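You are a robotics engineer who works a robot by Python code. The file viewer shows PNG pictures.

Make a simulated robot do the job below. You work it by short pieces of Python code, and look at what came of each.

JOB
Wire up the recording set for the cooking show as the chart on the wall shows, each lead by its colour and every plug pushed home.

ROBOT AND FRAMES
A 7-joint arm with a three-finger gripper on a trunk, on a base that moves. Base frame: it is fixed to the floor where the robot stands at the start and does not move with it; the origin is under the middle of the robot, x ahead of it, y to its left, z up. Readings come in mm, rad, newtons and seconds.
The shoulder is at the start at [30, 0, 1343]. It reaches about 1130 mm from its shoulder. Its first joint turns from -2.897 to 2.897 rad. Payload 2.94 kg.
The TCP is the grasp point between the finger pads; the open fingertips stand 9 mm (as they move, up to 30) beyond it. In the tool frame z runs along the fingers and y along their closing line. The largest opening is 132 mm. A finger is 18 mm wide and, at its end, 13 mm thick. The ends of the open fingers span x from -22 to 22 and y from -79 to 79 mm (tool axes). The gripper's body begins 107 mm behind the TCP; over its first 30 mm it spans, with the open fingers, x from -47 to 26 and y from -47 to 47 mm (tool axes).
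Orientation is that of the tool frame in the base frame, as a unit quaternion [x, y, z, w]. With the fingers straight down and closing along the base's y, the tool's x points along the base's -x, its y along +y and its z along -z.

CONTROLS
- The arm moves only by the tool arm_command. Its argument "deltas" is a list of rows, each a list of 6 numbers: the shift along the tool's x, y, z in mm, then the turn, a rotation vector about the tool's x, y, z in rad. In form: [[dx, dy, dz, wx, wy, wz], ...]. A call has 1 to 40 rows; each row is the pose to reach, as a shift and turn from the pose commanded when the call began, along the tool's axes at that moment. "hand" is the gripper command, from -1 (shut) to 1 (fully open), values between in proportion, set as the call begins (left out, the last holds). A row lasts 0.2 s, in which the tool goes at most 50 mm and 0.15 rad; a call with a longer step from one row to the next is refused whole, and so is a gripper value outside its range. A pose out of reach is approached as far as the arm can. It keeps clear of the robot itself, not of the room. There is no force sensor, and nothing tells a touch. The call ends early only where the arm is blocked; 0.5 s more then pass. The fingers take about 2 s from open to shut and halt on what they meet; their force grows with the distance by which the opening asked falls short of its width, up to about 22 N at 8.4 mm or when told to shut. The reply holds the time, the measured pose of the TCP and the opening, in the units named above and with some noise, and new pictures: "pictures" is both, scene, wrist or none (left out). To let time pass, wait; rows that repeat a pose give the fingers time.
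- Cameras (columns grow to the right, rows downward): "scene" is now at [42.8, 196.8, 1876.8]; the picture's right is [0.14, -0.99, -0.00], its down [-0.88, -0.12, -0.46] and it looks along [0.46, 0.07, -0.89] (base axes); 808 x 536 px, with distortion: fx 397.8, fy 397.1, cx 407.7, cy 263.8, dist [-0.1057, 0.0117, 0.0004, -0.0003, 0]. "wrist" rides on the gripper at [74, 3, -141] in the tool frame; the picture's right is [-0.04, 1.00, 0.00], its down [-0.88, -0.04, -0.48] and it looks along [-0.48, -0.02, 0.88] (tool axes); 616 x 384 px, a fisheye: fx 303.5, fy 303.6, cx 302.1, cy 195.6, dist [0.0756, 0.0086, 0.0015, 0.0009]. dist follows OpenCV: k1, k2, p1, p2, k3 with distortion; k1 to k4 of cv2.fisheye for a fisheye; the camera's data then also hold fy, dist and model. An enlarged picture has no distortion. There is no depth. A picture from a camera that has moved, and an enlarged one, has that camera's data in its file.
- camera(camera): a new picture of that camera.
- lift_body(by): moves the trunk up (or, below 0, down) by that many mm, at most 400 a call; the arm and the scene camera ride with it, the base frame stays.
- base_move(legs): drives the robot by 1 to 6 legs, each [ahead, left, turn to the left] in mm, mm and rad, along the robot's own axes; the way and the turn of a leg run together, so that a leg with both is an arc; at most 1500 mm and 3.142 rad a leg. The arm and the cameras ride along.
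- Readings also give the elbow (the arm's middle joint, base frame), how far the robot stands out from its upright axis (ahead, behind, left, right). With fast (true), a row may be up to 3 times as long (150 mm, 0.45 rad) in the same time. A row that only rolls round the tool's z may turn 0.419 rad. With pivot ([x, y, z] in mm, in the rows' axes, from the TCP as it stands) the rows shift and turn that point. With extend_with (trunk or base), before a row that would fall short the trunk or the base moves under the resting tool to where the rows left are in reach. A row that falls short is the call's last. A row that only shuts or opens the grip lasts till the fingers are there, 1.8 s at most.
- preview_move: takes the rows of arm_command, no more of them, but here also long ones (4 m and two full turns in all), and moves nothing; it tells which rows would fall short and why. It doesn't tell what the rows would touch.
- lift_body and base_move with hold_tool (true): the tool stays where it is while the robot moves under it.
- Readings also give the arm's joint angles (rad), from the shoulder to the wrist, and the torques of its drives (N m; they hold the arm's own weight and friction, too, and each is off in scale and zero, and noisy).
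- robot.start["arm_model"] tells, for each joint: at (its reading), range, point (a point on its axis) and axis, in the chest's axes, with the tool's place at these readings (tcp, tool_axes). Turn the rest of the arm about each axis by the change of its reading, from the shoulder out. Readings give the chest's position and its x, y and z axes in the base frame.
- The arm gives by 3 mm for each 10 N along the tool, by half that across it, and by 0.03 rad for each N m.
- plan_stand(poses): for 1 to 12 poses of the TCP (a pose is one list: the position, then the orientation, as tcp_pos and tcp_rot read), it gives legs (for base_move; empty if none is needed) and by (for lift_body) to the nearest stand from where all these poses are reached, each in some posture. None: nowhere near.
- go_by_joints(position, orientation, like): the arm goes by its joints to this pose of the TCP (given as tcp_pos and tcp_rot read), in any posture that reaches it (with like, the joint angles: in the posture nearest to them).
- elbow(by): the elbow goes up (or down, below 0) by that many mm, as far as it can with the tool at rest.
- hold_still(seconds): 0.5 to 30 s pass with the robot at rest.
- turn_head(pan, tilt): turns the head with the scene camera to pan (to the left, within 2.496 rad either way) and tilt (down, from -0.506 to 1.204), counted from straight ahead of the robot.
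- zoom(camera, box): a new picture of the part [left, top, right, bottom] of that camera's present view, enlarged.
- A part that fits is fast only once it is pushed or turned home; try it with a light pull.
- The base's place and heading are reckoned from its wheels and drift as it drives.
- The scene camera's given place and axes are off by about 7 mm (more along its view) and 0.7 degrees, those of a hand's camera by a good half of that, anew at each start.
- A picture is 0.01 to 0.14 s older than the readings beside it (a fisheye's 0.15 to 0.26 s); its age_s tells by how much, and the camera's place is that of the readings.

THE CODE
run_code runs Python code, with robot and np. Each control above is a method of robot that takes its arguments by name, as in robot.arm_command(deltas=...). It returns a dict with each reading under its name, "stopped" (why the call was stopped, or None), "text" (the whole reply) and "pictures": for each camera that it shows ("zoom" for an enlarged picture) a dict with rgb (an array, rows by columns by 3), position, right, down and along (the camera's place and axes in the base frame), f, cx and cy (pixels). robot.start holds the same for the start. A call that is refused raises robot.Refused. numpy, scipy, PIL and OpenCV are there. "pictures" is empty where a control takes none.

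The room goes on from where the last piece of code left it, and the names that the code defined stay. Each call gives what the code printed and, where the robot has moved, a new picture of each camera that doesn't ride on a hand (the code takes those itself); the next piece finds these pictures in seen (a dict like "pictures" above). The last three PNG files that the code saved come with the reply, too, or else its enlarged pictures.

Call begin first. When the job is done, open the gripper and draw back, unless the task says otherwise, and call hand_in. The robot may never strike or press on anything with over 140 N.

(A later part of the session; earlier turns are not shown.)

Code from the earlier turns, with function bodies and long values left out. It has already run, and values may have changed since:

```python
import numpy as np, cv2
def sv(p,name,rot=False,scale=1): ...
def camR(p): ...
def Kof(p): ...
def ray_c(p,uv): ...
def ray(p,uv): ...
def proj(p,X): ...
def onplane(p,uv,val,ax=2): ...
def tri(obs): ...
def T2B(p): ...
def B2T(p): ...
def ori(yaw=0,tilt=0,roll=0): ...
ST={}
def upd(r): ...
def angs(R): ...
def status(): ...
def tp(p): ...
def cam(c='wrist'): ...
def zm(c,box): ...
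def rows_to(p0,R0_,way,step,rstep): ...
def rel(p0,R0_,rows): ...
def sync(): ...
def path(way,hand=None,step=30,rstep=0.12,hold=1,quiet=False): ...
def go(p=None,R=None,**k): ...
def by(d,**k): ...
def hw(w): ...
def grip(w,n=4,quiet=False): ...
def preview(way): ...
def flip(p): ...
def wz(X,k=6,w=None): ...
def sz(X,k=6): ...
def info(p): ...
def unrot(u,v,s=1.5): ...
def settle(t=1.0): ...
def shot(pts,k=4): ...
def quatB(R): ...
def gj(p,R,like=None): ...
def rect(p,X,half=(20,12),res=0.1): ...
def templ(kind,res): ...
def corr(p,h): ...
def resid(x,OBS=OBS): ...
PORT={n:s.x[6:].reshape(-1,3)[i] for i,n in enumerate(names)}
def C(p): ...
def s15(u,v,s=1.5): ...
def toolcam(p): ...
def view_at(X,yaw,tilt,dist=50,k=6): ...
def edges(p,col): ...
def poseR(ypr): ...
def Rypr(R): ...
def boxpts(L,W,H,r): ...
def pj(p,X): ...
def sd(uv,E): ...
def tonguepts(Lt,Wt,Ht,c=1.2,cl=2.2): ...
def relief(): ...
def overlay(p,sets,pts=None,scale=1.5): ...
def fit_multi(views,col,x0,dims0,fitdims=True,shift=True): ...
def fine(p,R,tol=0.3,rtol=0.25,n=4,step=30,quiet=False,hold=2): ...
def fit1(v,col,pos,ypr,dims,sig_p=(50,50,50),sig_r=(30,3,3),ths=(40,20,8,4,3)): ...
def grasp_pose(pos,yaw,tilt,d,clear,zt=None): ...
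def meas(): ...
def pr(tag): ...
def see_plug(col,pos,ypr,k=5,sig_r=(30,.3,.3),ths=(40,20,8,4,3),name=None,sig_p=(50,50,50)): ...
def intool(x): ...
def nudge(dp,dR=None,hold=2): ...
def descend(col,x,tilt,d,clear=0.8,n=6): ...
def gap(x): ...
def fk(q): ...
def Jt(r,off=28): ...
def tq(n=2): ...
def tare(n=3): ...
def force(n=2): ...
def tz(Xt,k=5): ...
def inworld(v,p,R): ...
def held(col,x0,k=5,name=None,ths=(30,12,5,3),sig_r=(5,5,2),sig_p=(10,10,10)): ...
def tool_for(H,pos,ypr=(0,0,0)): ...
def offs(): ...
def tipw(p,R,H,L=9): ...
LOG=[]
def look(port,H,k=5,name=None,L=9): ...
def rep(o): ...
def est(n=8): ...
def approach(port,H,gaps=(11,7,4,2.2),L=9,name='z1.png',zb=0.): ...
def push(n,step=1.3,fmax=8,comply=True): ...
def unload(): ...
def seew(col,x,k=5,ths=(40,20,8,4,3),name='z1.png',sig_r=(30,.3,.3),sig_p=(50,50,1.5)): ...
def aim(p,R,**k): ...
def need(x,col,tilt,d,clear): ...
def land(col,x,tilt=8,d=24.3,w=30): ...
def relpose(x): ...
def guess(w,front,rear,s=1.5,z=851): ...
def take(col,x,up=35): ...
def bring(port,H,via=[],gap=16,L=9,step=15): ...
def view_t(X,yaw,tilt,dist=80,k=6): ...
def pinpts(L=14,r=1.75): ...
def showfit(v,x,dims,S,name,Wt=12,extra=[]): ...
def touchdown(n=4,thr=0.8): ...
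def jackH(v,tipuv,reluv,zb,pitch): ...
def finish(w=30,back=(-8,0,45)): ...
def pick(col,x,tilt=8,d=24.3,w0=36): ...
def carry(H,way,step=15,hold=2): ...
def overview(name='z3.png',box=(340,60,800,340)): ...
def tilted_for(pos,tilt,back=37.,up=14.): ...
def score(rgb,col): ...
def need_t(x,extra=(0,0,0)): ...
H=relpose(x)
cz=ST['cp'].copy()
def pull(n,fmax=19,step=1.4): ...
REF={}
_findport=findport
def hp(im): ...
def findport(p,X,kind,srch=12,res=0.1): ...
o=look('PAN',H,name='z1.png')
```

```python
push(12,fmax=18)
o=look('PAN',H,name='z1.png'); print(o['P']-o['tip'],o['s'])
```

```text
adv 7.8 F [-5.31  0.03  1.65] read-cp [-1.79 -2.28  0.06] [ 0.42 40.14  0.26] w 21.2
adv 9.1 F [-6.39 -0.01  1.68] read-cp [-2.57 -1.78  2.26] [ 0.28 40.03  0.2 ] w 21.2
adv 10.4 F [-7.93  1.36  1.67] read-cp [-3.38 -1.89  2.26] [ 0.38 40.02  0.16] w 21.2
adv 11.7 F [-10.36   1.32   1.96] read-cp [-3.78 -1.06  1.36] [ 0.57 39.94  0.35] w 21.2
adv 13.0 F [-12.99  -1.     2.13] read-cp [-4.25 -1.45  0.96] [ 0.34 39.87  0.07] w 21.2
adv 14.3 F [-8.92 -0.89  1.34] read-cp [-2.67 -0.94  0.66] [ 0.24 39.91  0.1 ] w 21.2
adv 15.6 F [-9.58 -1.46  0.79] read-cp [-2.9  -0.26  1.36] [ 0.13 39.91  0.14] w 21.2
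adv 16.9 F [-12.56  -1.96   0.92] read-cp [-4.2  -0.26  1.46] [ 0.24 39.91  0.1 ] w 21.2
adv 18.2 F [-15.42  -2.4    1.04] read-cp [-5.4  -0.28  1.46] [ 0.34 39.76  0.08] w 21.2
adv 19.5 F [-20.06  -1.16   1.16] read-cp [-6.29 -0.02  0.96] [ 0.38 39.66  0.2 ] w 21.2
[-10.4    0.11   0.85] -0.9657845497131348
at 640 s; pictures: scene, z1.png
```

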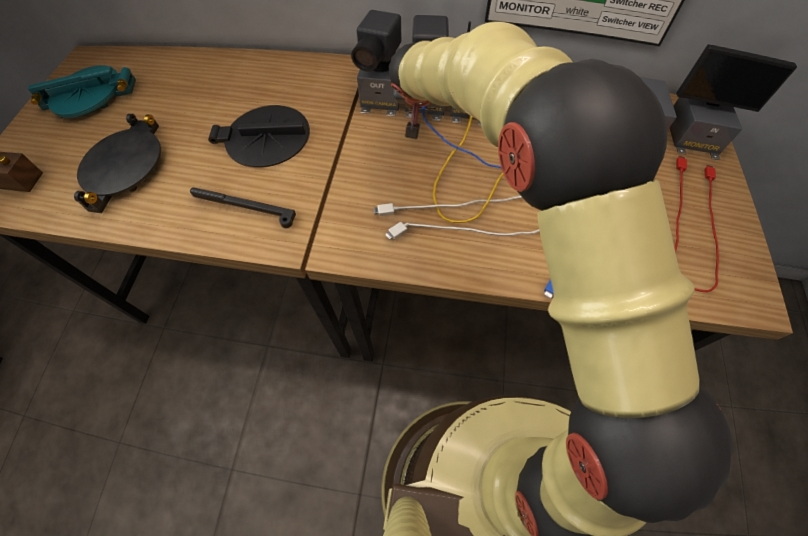

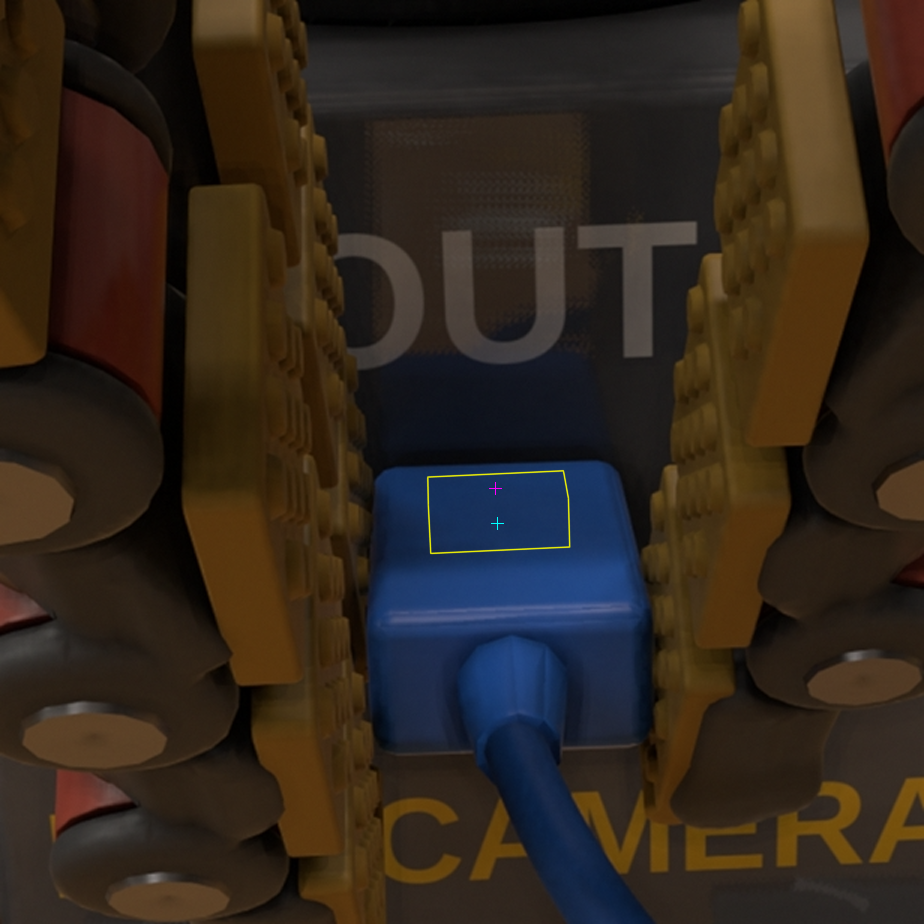

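```python
finish(32,(-50,0,35))
go([720,234,970],ori(0,20),hand=hw(60),step=15,hold=2)
go([740,200,950],ori(30,15),step=15,hold=2); settle(.5)
z=wz(PORT['PAN']+[-10,0,0],6); sv(z,'z2.png',scale=1.5)
go([600,150,1020],ori(60,8),hold=1)
overview()
```

```text
unloaded [-0.81  0.89  1.99] adv 12.2
light pull [2.92 1.46 1.97] after 1.0 mm
unloaded [-0.13  0.78 -0.62] adv 12.7
p [776.78 234.79 935.9 ] yaw,tilt,roll [ 0.38 40.02  0.16] w 31.8 q [-0.496, 0.077, 0.665, 1.405, -0.738, 0.459, 1.072] stop None t 655.2
p [720.37 233.75 971.3 ] yaw,tilt,roll [ 0.01 19.95  0.17] w 60.2 q [-0.476, 0.154, 0.449, 1.389, -0.208, 0.841, 0.592] stop None t 656.7
p [739.79 199.24 951.5 ] yaw,tilt,roll [29.85 15.18  0.07] w 60.2 q [-0.339, 0.216, 0.429, 1.354, 0.065, 0.876, -0.218] stop None t 658.4
p [ 601.41  151.12 1021.4 ] yaw,tilt,roll [59.74  8.07  0.38] w 60.2 q [-0.314, -0.065, 0.415, 1.578, 0.11, 1.107, -0.775] stop None t 660.7
at 661 s; pictures: scene, z2.png, z3.png
```

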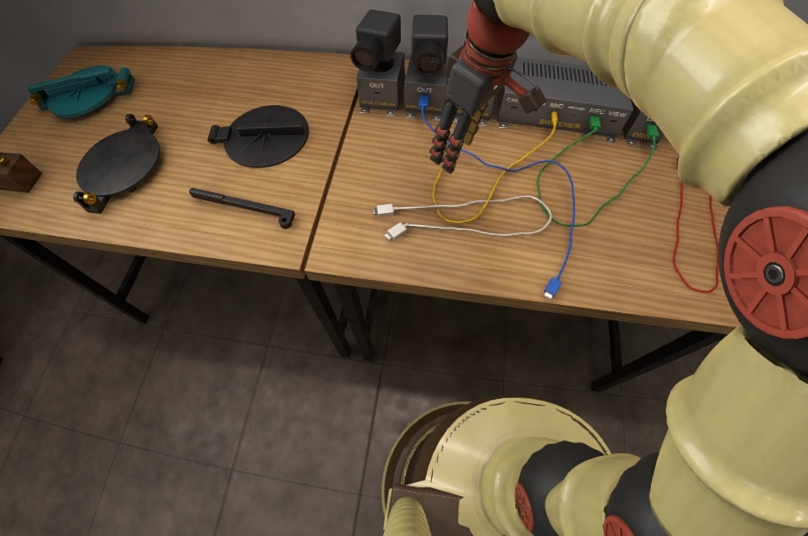

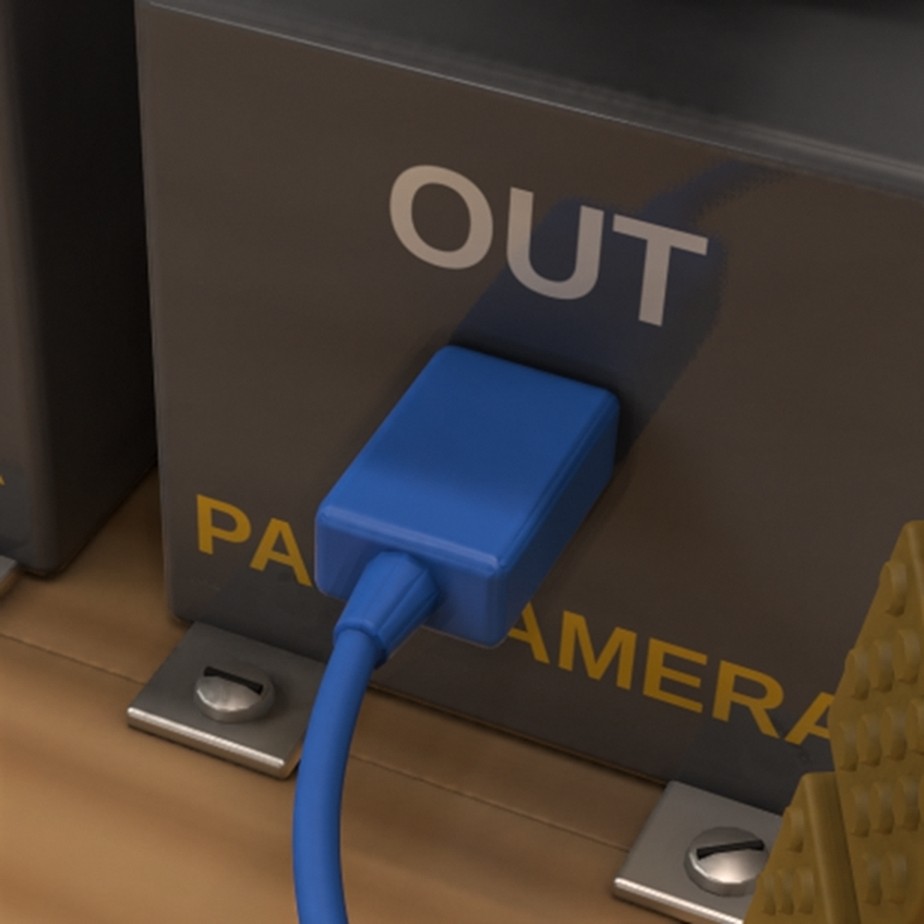

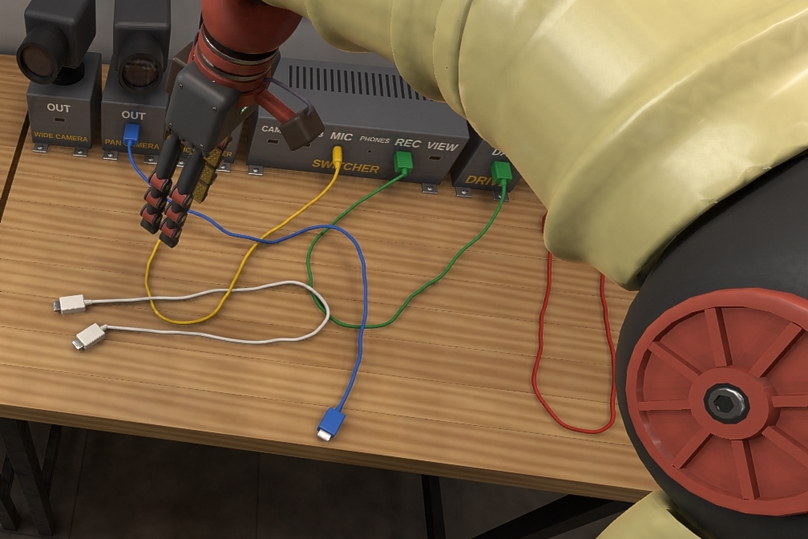

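```python
S=cam('scene'); a=onplane(S,(548,295),850); b=onplane(S,(555,281),850); print(a,b)
r=upd(robot.lift_body(by=120,hold_tool=True)); settle(); sync(); status()
path([([520,-20,1000],ori(0,0)),([430,-80,950],ori(-15,0))],hold=2); settle(.5)
w=flip(cam()); sv(w,'w.png',scale=1.5)
```

```text
[425.25 -52.16 850.  ] [455.61 -65.96 850.  ]
p [ 599.79  149.33 1020.8 ] yaw,tilt,roll [59.57  8.    0.29] w 60.2 q [-0.314, -0.005, 0.497, 1.696, 0.131, 0.848, -0.812] stop None t 664.2
p [432.88 -81.9  946.7 ] yaw,tilt,roll [-14.67   0.12  -0.11] w 60.2 q [0.126, -0.314, 0.616, 2.147, 0.0, 0.689, 0.129] stop None t 667.4
at 668 s; pictures: scene, w.png
```

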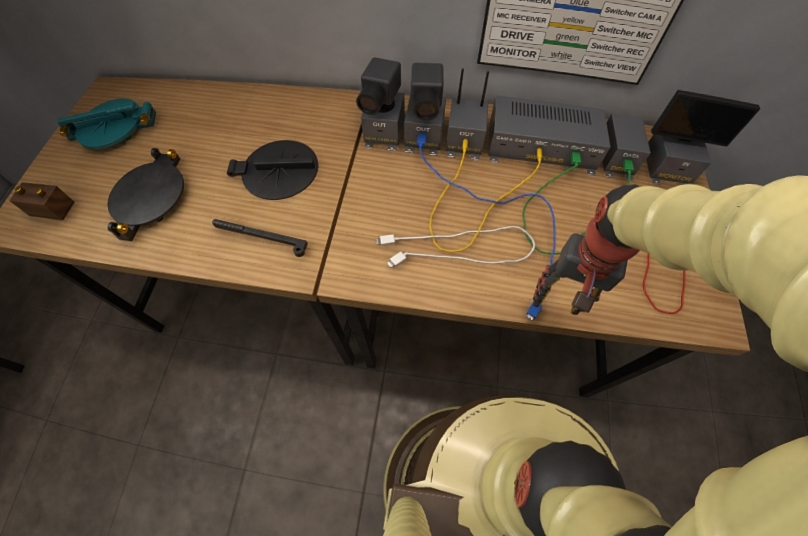

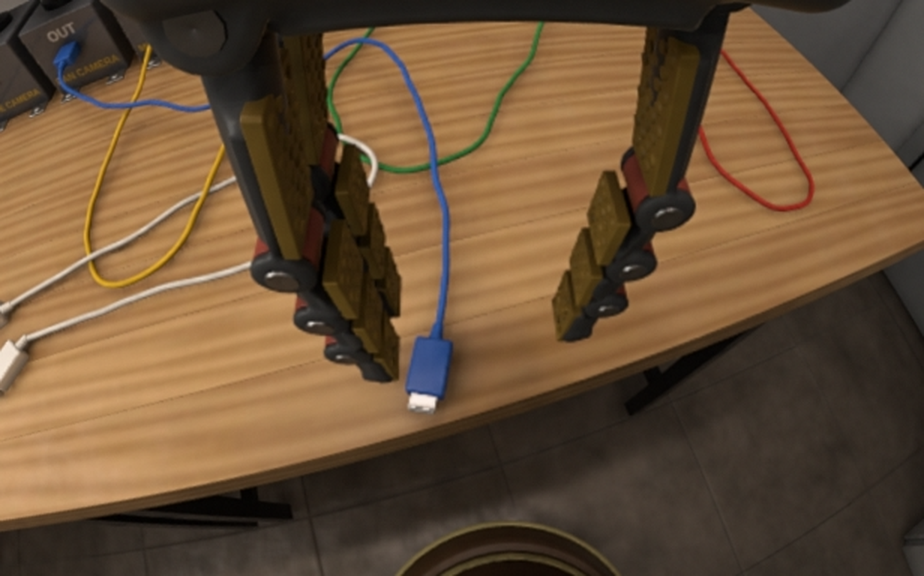

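```python
ST['abs']=0
x=guess(w,(424,392),(436,340)); print(x)
x,e=seew('blue',x); print(x,e)
_grasp_pose=grasp_pose
def grasp_pose(pos,yaw,tilt,d,clear,zt=None):
    if ST.get('rev'):
        fw=np.array([np.cos(np.radians(yaw)),np.sin(np.radians(yaw)),0]); return _grasp_pose(np.array(pos)-32*fw,yaw-180,tilt,d,clear,zt)
    return _grasp_pose(pos,yaw,tilt,d,clear,zt)
ST['rev']=True
x=pick('blue',x,tilt=0,d=16)
print(x)
```

```text
[429.99 -51.75 845.   152.33   0.     0.  ]
[432.96 -50.69 839.38 153.99   0.02  -0.01] 0.8400044915670837
p [446.52 -57.75 907.8 ] yaw,tilt,roll [-26.27   0.1    0.13] w 35.9 q [0.054, -0.241, 0.675, 2.115, 0.007, 0.586, 0.396] stop None t 669.2
[434.01 -54.98 837.01 154.08   0.03   0.  ] 0.6327515760262838
 need [  1.66   1.34 -11.37] e 0.93 yaw 154.9 [-25.75   0.04   0.18]
 need [ 0.36  0.06 -5.41] e 1.06 yaw 154.4 [-25.32  -0.08   0.04]
 need [ 0.19  0.66 -5.41] F [-0.72 -0.6  13.63]
[432.26 -54.93 839.3  154.99   0.    -0.01]
at 676 s; pictures: scene, z1.png
```

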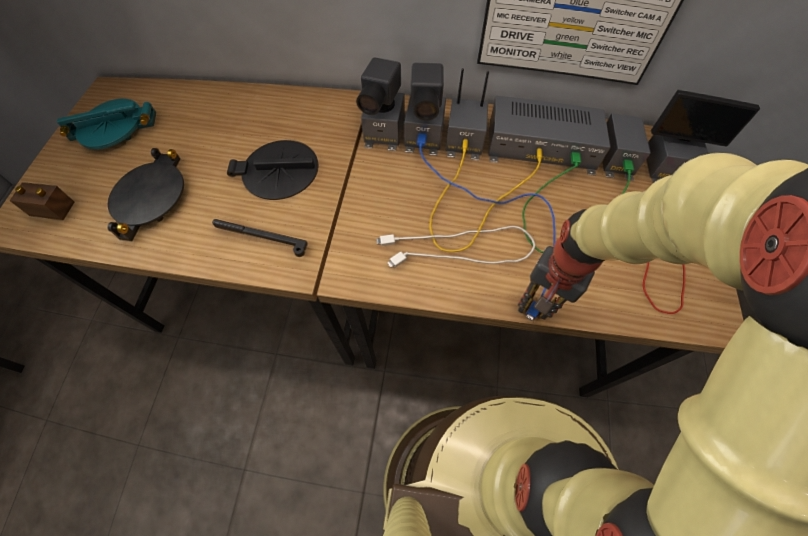

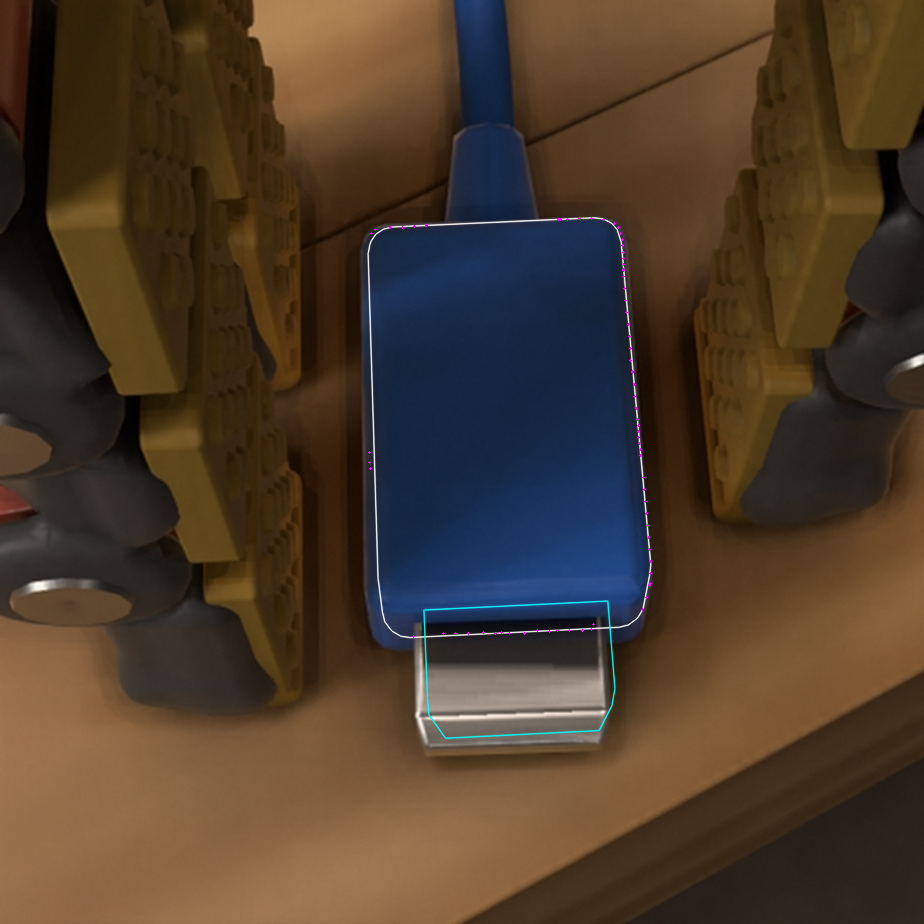

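```python
for i in range(5):
    nudge(np.array([0,0,1.4])); F=force(1); print(F,ST['p'],ST['cp'])
    if F[2]<2 and ST['p'][2]>869.5: break
zc=ST['cp'][2]-ST['p'][2]; zg=ST['p'][2]
grip(0,n=5)
by([0,0,25],step=8,hold=1)
ST['rev']=False
o=ST['cp']-ST['p']; dR=ST['R'].T@ST['cR']
path([(np.array([470,-75,915])+o,ori(10,0)@dR),(np.array([505,-115,915])+o,ori(55,0)@dR),(np.array([510,-150,zg+8])+o,ori(95,0)@dR)],step=12,hold=2); settle(.5)
overview(); w=flip(cam()); sv(w,'w.png',scale=1.5)
```

```text
[-1.72 -1.48  7.82] [447.23 -60.15 869.3 ] [444.18 -59.67 867.57]
[ 1.28 -1.03  4.28] [447.23 -60.15 869.3 ] [444.18 -59.67 868.97]
[-0.1  -0.    0.24] [446.51 -60.61 872.1 ] [444.18 -59.67 870.37]
p [446.62 -61.04 871.7 ] yaw,tilt,roll [-25.23  -0.1   -0.13] w 21.2 q [0.061, -0.182, 0.73, 2.096, 0.002, 0.496, 0.377] stop None t 681.6
p [446.39 -59.76 895.5 ] yaw,tilt,roll [-25.23  -0.1   -0.13] w 21.2 q [0.058, -0.218, 0.691, 2.107, 0.002, 0.56, 0.38] stop None t 682.8
p [ 510.95 -150.24  879.6 ] yaw,tilt,roll [95.15 -0.46 -0.34] w 21.2 q [0.26, -0.037, 0.674, 1.922, -0.005, 0.569, -1.918] stop None t 687.2
at 688 s; pictures: scene, z3.png, w.png
```

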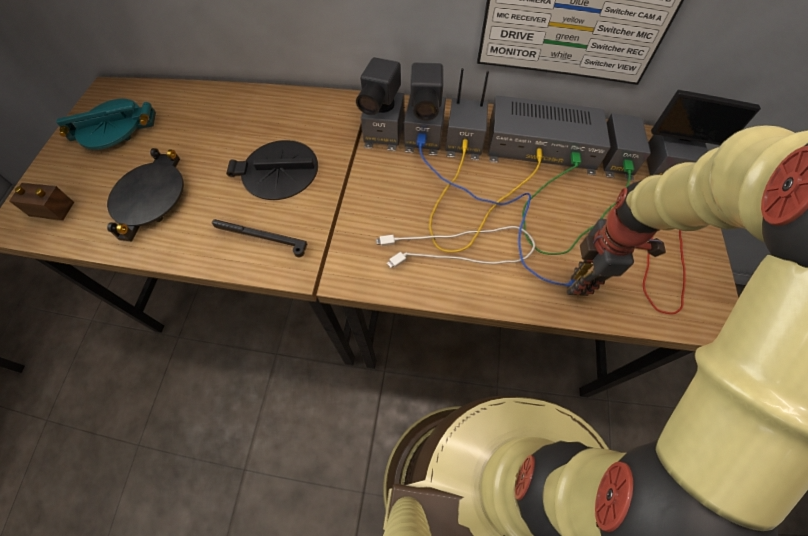

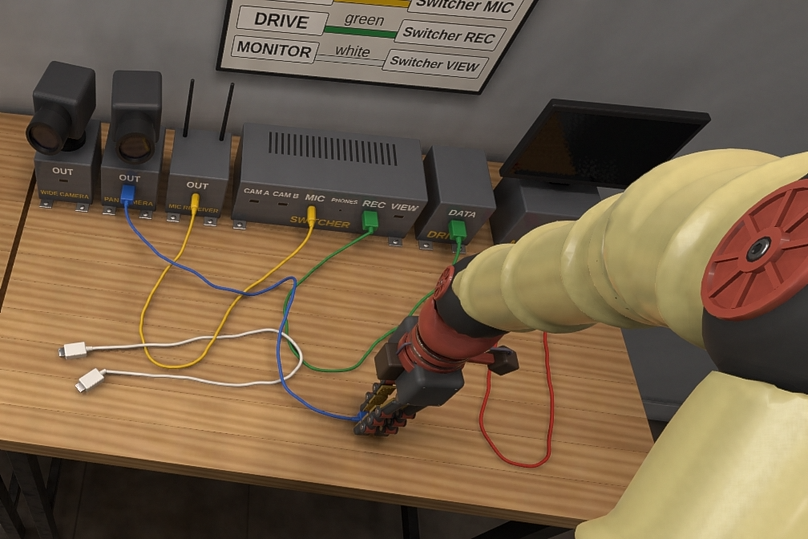

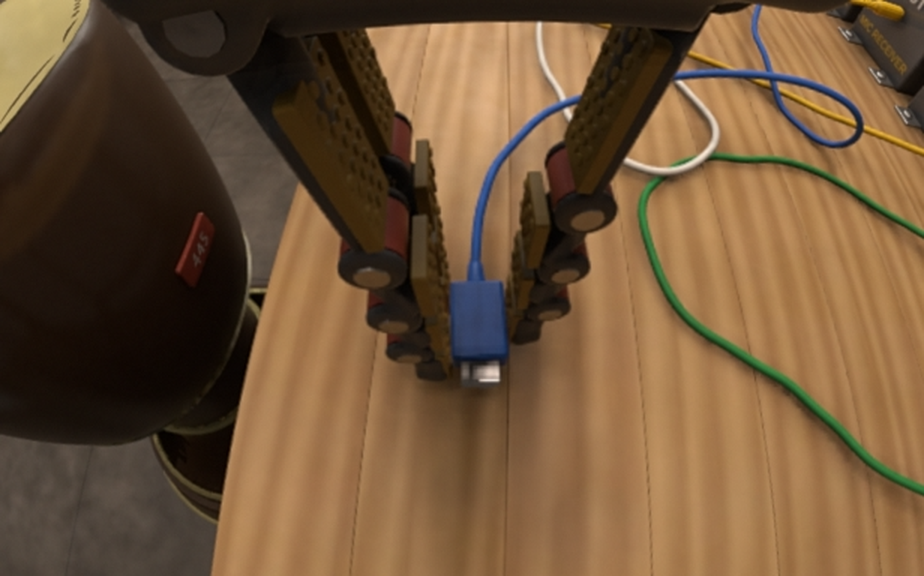

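```python
tare(); nudge(np.array([0,0,-5.5])); print(force(1)); touchdown(5)
grip(36,n=4); by([0,0,60],step=12,hold=1)
go([515,-120,945],ori(-85,8),hand=hw(55),hold=2); settle(.5)
w=flip(cam()); sv(w,'w.png',scale=1.5)
```

```text
[ 0.16  0.16 -0.46]
 down F [ 0.09  0.2  -0.41]
 down F [ 0.14  0.16 -0.1 ]
 down F [ 0.14  0.23 -0.17]
 down F [0.01 0.07 0.3 ]
 down F [0.22 0.15 1.86]
p [ 511.17 -149.67  869.8 ] yaw,tilt,roll [95.15 -0.37 -0.27] w 36.1 q [0.26, -0.021, 0.686, 1.916, -0.003, 0.55, -1.92] stop None t 697.6
p [ 511.14 -150.28  930.1 ] yaw,tilt,roll [95.15 -0.39 -0.43] w 36.2 q [0.258, -0.099, 0.613, 1.934, -0.003, 0.682, -1.918] stop None t 699.0
p [ 518.02 -120.05  946.5 ] yaw,tilt,roll [-84.64   8.15   0.13] w 55.0 q [0.103, -0.176, 0.677, 1.904, -0.211, 0.716, 1.532] stop None t 705.1
at 706 s; pictures: scene, w.png
```

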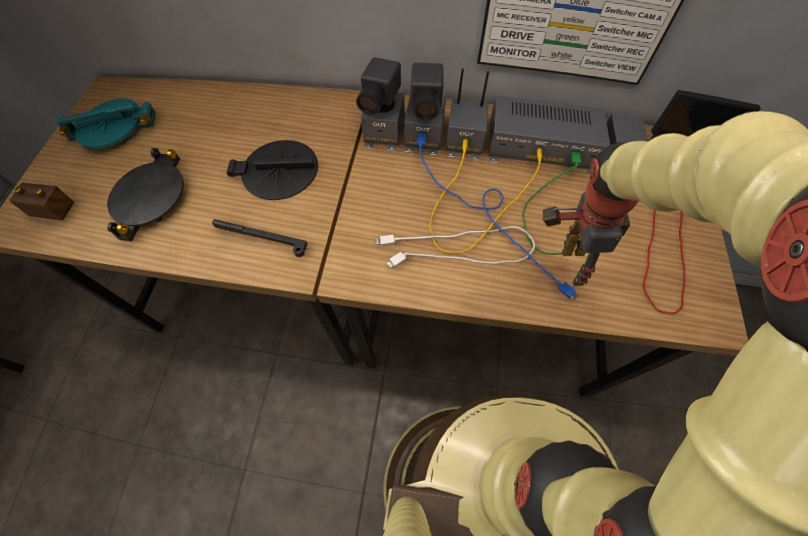

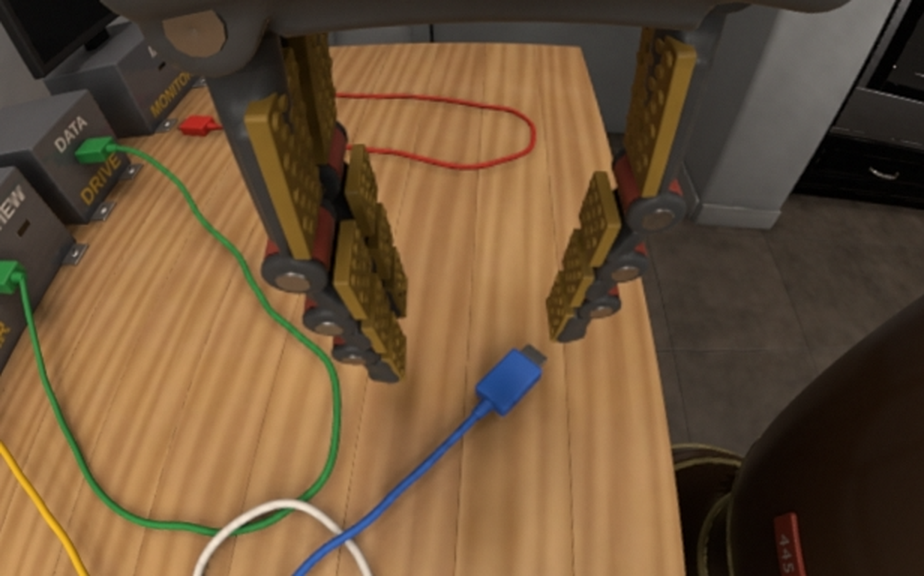

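```python
x=guess(w,(525,360),(493,399)); print(x)
x,e=seew('blue',x); print(x,e)
x=pick('blue',x)
H=take('blue',x)
```

```text
[ 494.06 -141.93  845.   -125.91    0.      0.  ]
[ 492.48 -144.97  843.97 -130.55    0.01   -0.01] 0.2235799006463764
p [ 510.98 -123.74  906.2 ] yaw,tilt,roll [-130.74    7.77    0.05] w 36.2 q [0.127, -0.091, 0.73, 1.833, -0.168, 0.749, 2.279] stop None t 707.7
[ 492.42 -143.55  845.31 -130.41    0.     -0.07] 0.465534334537463
 need [  0.58  -0.31 -15.6 ] e 0.43 yaw -130.3 [-130.57    7.86    0.06]
 need [-0.09 -0.04 -5.11] e 0.44 yaw -130.2 [-130.63    8.04    0.02]
 need [-0.41 -0.29 -1.76] F [0.05 0.   0.18]
 need [-0.12  0.31  0.05] F [ 0.23 -0.18  1.19]
before [ 24.45   0.43 -31.25   0.33  -7.82  -0.04]
p [ 508.62 -120.46  906.9 ] yaw,tilt,roll [-130.49    8.03    0.01] w 20.7 q [0.12, -0.096, 0.73, 1.838, -0.169, 0.752, 2.285] stop None t 718.8
free fit [ 25.26  -0.67 -32.04  -0.    -7.04  -0.25] 0.9140876134532083
tied fit [ 25.1   -0.65 -31.91   0.07  -7.81  -0.13] 0.9494632272921232
at 719 s; pictures: scene, z1.png, z2.png
```

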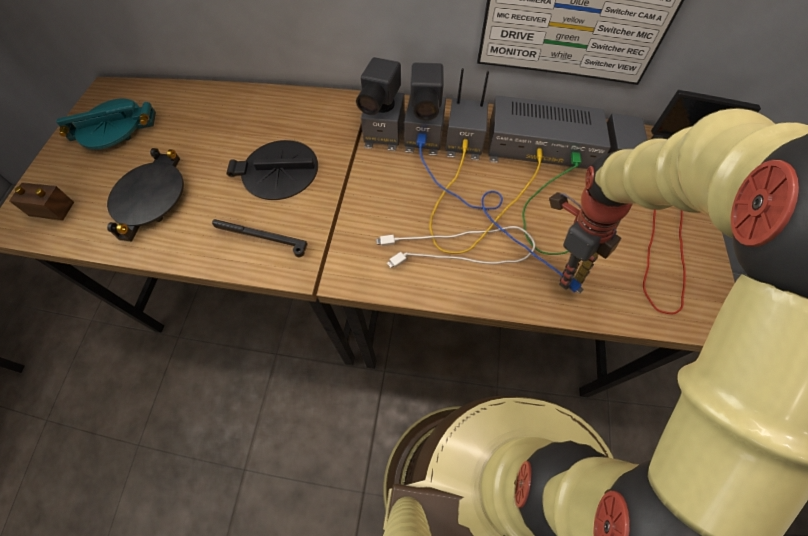

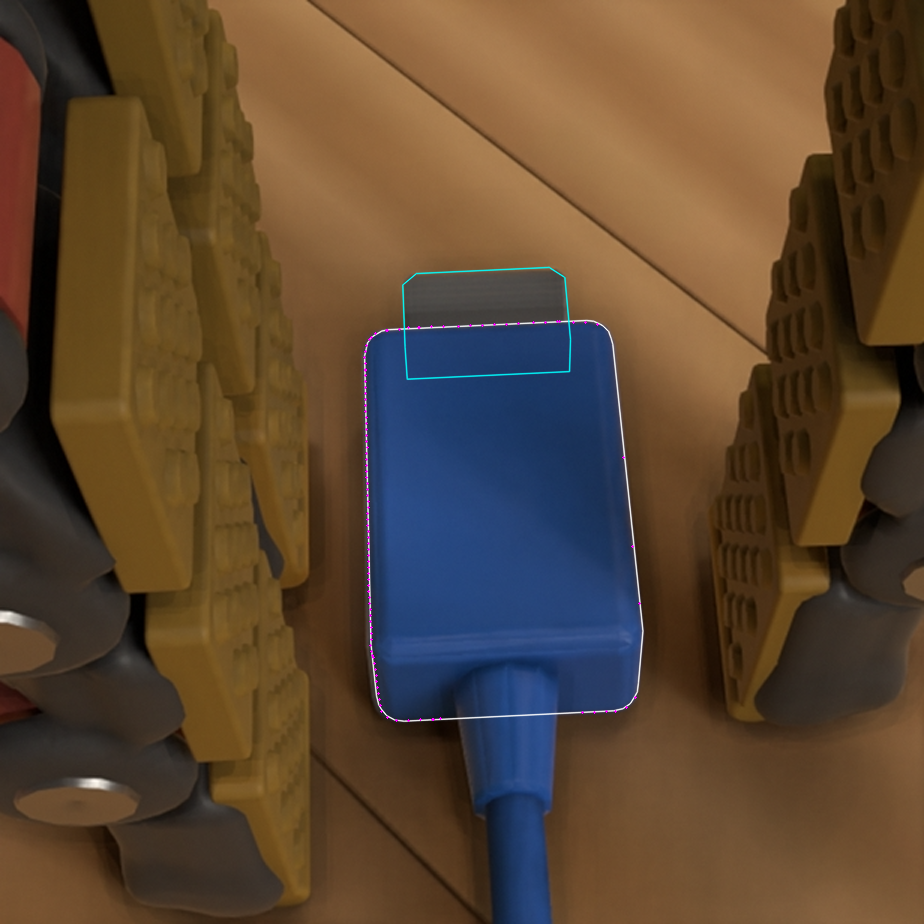

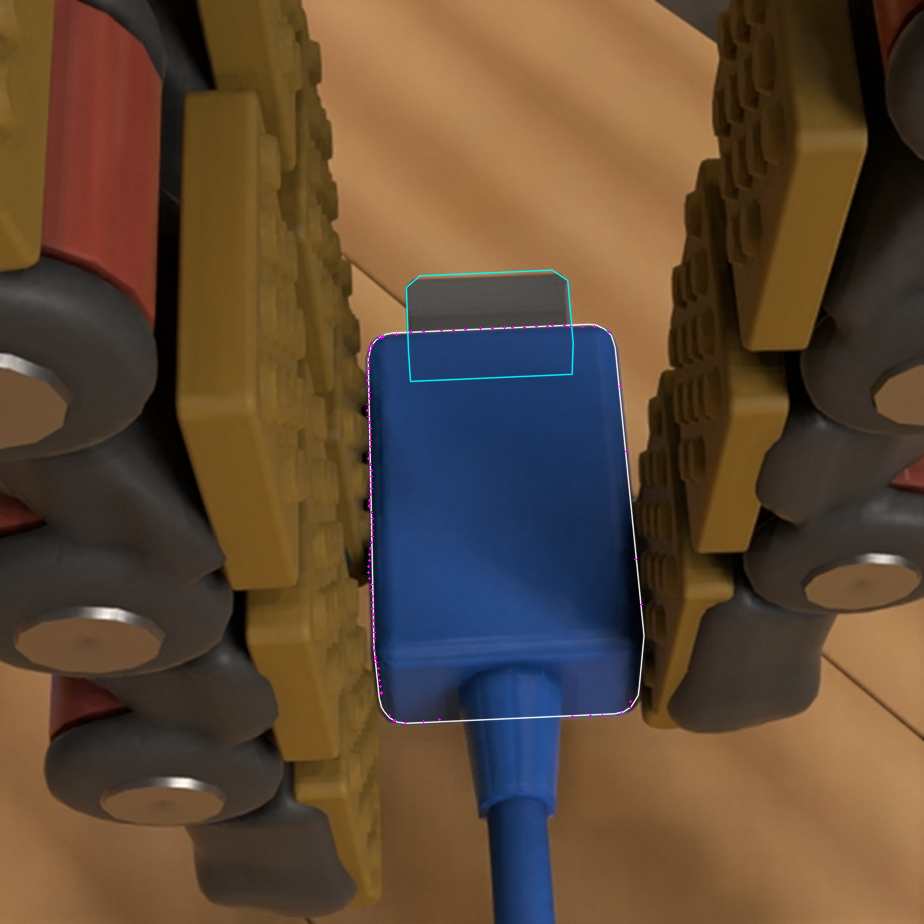

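```python
carry(H,[([540,-150,960],-105),([640,-130,990],-60),([730,-50,990],-20)])
overview('z2.png',(360,90,760,340))
bring('CAMA',H,via=[([790,20,940],(0,0,0))])
H2,e=held('blue',H,sig_r=(2,3,1)); print(H,H2,e)
overview('z3.png',(360,90,760,340))
```

```text
p [ 702.63  -39.52 1019.8 ] yaw,tilt,roll [-20.2    8.05  -0.02] w 21.1 q [-0.026, 0.117, 0.508, 1.506, -0.066, 0.876, 0.415] stop None t 724.2
p [808.31  30.02 917.6 ] yaw,tilt,roll [0.52 7.97 0.03] w 21.1 q [-0.105, 0.466, 0.483, 1.229, -0.017, 0.819, 0.106] stop None t 727.7
rot err [ 0.15  0.06 -0.37] [17.   -2.1  -0.65] 0.9480253458023071
[ 25.1   -0.65 -31.91   0.07  -7.81  -0.13] [ 25.2   -0.81 -32.06  -0.54  -7.33   0.02] 0.674255463067724
at 729 s; pictures: scene, z2.png, z1.png, z3.png
```

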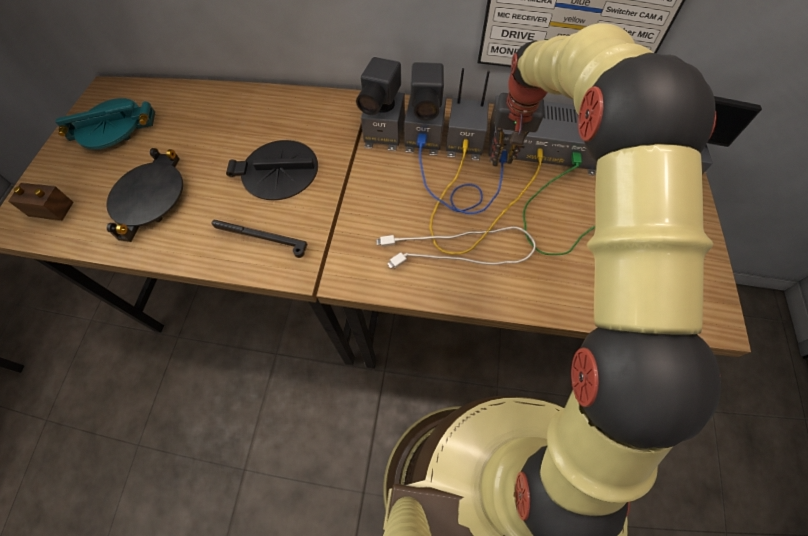

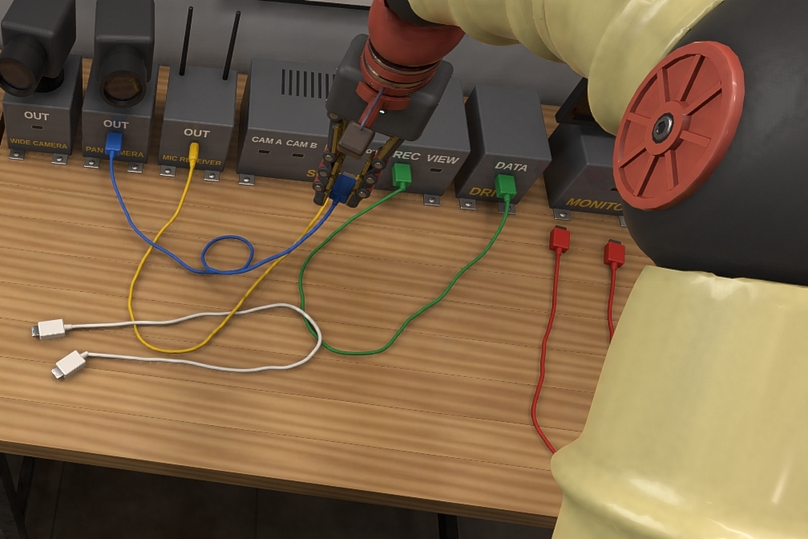

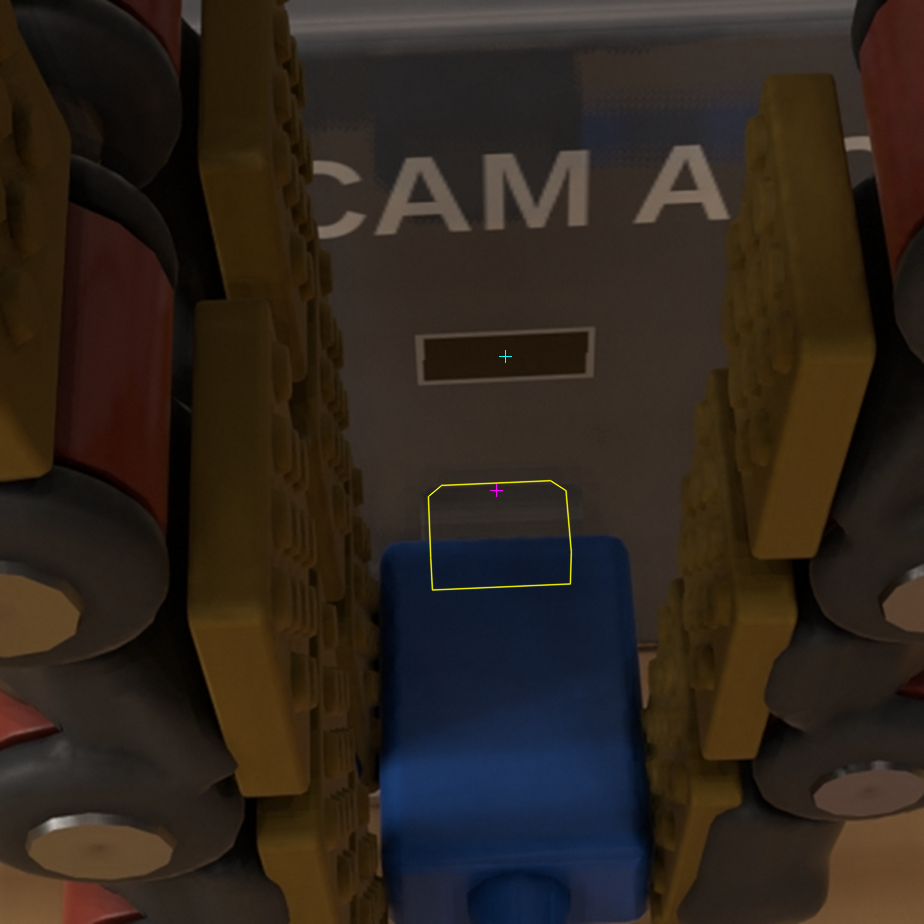

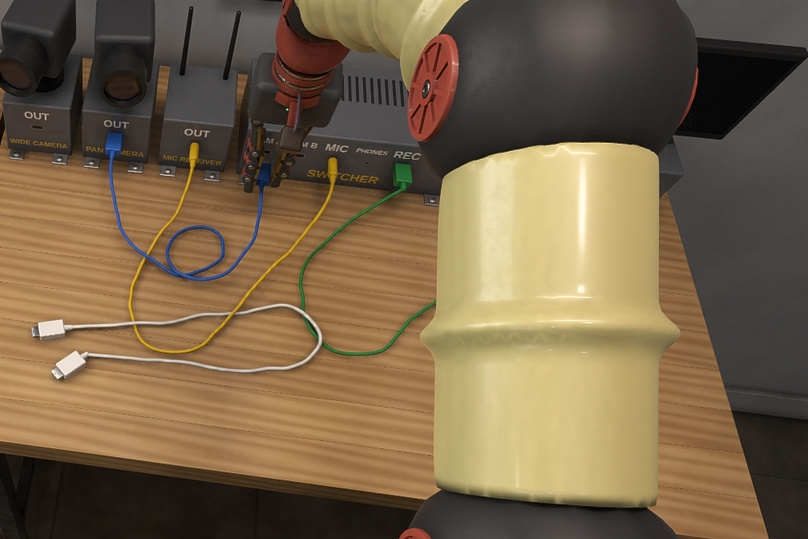

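```python
H[1]=-0.75; H[3]=-0.25
approach('CAMA',H,gaps=(13,10,7,4.5,2.5),zb=-0.2)
ST['u0']=ST['cp'][0]; ST['F']=np.zeros(3); ST['g0']=est()[0]
push(5,fmax=6)
o=look('CAMA',H,name='z1.png'); print(o['P']-o['tip'],o['s'])
```

```text
gap,left,up [13.06 -0.12  1.23] s 0.96 [-0.07  7.74  0.45]
gap,left,up [10.29 -0.21 -0.45] s 0.95 [-0.06  7.75  0.44]
gap,left,up [ 6.96  0.03 -0.24] s 0.93 [-0.03  7.78  0.4 ]
gap,left,up [4.36 0.3  0.07] s 0.88 [-0.07  7.73  0.44]
gap,left,up [ 2.66 -0.34  0.09] s -0.98 [-0.04  7.78  0.43]
adv 1.3 F [-0.   -0.02  0.  ] read-cp [1.24 2.49 2.26] [-0.03  7.77  0.44] w 21.1
adv 2.6 F [ 0.01 -0.06 -0.12] read-cp [0.88 3.52 2.66] [-0.03  7.77  0.44] w 21.1
adv 3.9 F [ 0.1  -0.04 -0.39] read-cp [0.18 1.55 1.66] [-0.03  7.77  0.44] w 21.1
adv 5.2 F [-0.87  0.12 -3.6 ] read-cp [1.62 1.46 1.86] [-0.03  7.55  0.46] w 21.1
adv 6.5 F [-2.72  0.18 -1.57] read-cp [0.57 2.13 1.8 ] [-0.03  7.55  0.46] w 21.1
[-2.44  0.52  0.45] -0.9877088069915771
at 743 s; pictures: scene, z1.png
```

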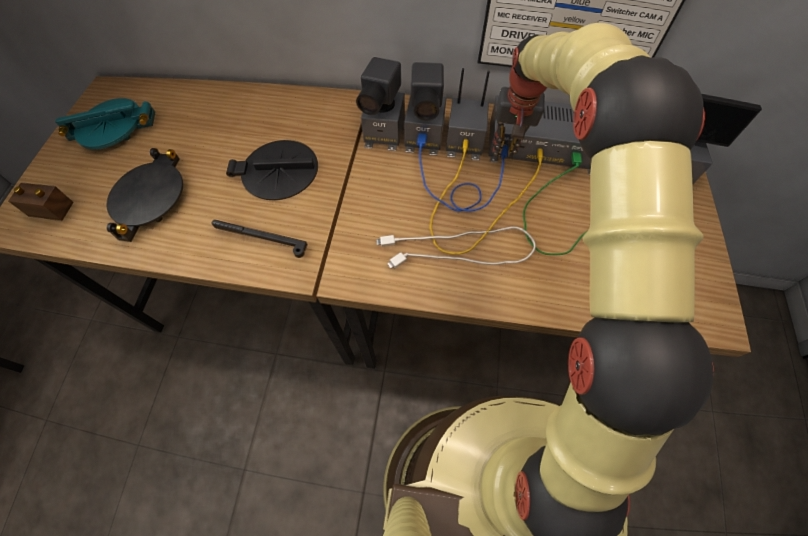

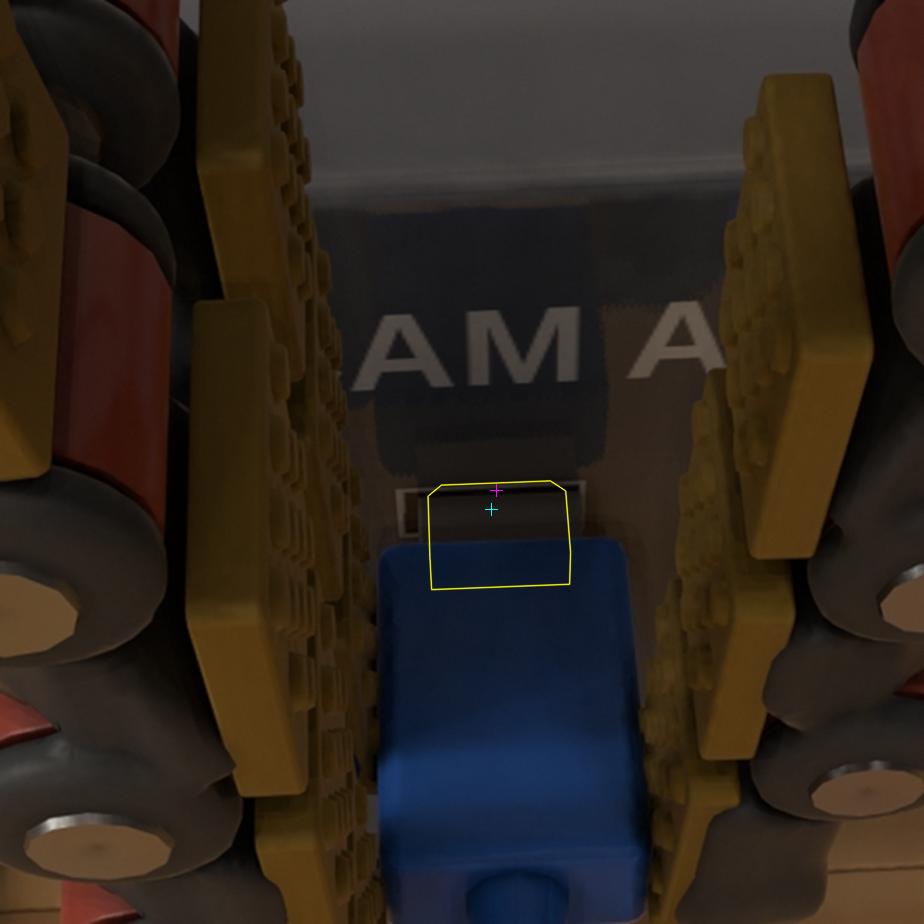

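```python
push(13,fmax=18)
o=look('CAMA',H); print(o['P']-o['tip'],o['s'])
if ST['cp'][0]-ST['u0']>16:
    finish(30)
    go([770,70,960],ori(-40,10),hand=hw(60),hold=2); settle(.5)
    z=wz(PORT['CAMA']+[-10,0,0],6); sv(z,'z2.png',scale=1.5)
    path([([720,-100,1000],ori(0,8)),([740,-415,950],ori(0,8))],hold=2); settle(.5)
    w=flip(cam()); sv(w,'w.png',scale=1.5)
```

```text
adv 7.8 F [-4.96  0.21 -0.43] read-cp [1.03 2.25 2.6 ] [-0.03  7.55  0.46] w 21.1
adv 9.1 F [-7.46  0.06  0.03] read-cp [-0.27  0.82  3.2 ] [-0.03  7.43  0.47] w 21.1
adv 10.4 F [-8.35 -0.02  0.22] read-cp [-1.94  1.    1.6 ] [-0.03  7.43  0.47] w 21.1
adv 11.7 F [-10.63  -0.53  -0.03] read-cp [-2.71  1.09  1.7 ] [-0.04  7.31  0.37] w 21.1
adv 13.0 F [-13.63  -0.89   2.16] read-cp [-1.76  0.6   2.4 ] [-0.03  7.09  0.51] w 21.1
adv 14.3 F [-8.82 -0.78  0.79] read-cp [-1.4  2.6  2.1] [-0.04  7.53  0.35] w 21.1
adv 15.6 F [-10.56  -0.75   2.03] read-cp [-2.29  2.61  2.2 ] [-0.04  7.31  0.37] w 21.1
adv 16.9 F [-13.87  -1.2    3.19] read-cp [-1.56  0.63  2.5 ] [-0.16  7.18  0.28] w 21.1
adv 18.2 F [-15.84  -1.43   2.08] read-cp [-2.67  0.59  2.12] [0.07 6.95 0.29] w 21.1
adv 19.5 F [-18.03   0.21   2.13] read-cp [-5.11  2.38  0.12] [0.08 6.74 0.43] w 21.1
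[-10.15  -0.13   1.21] -0.9771287441253662
unloaded [-1.74  0.33  1.82] adv 13.1
light pull [5.58 1.85 1.14] after 1.0 mm
unloaded [-0.34 -1.89  2.05] adv 13.2
p [828.61  28.78 960.6 ] yaw,tilt,roll [-0.05  7.64  0.22] w 30.3 q [-0.098, 0.49, 0.424, 1.162, -0.01, 0.925, 0.103] stop None t 773.8
p [771.3  70.2 961.4] yaw,tilt,roll [-39.79  10.14   0.12] w 60.4 q [-0.218, 0.361, 0.49, 1.295, -0.18, 0.885, 1.016] stop None t 775.5
p [ 742.26 -412.34  953.1 ] yaw,tilt,roll [0.42 8.34 0.23] w 60.4 q [0.553, 0.543, 0.405, 1.115, 0.099, 0.955, -0.614] stop None t 781.2
at 782 s; pictures: scene, z2.png, w.png
```

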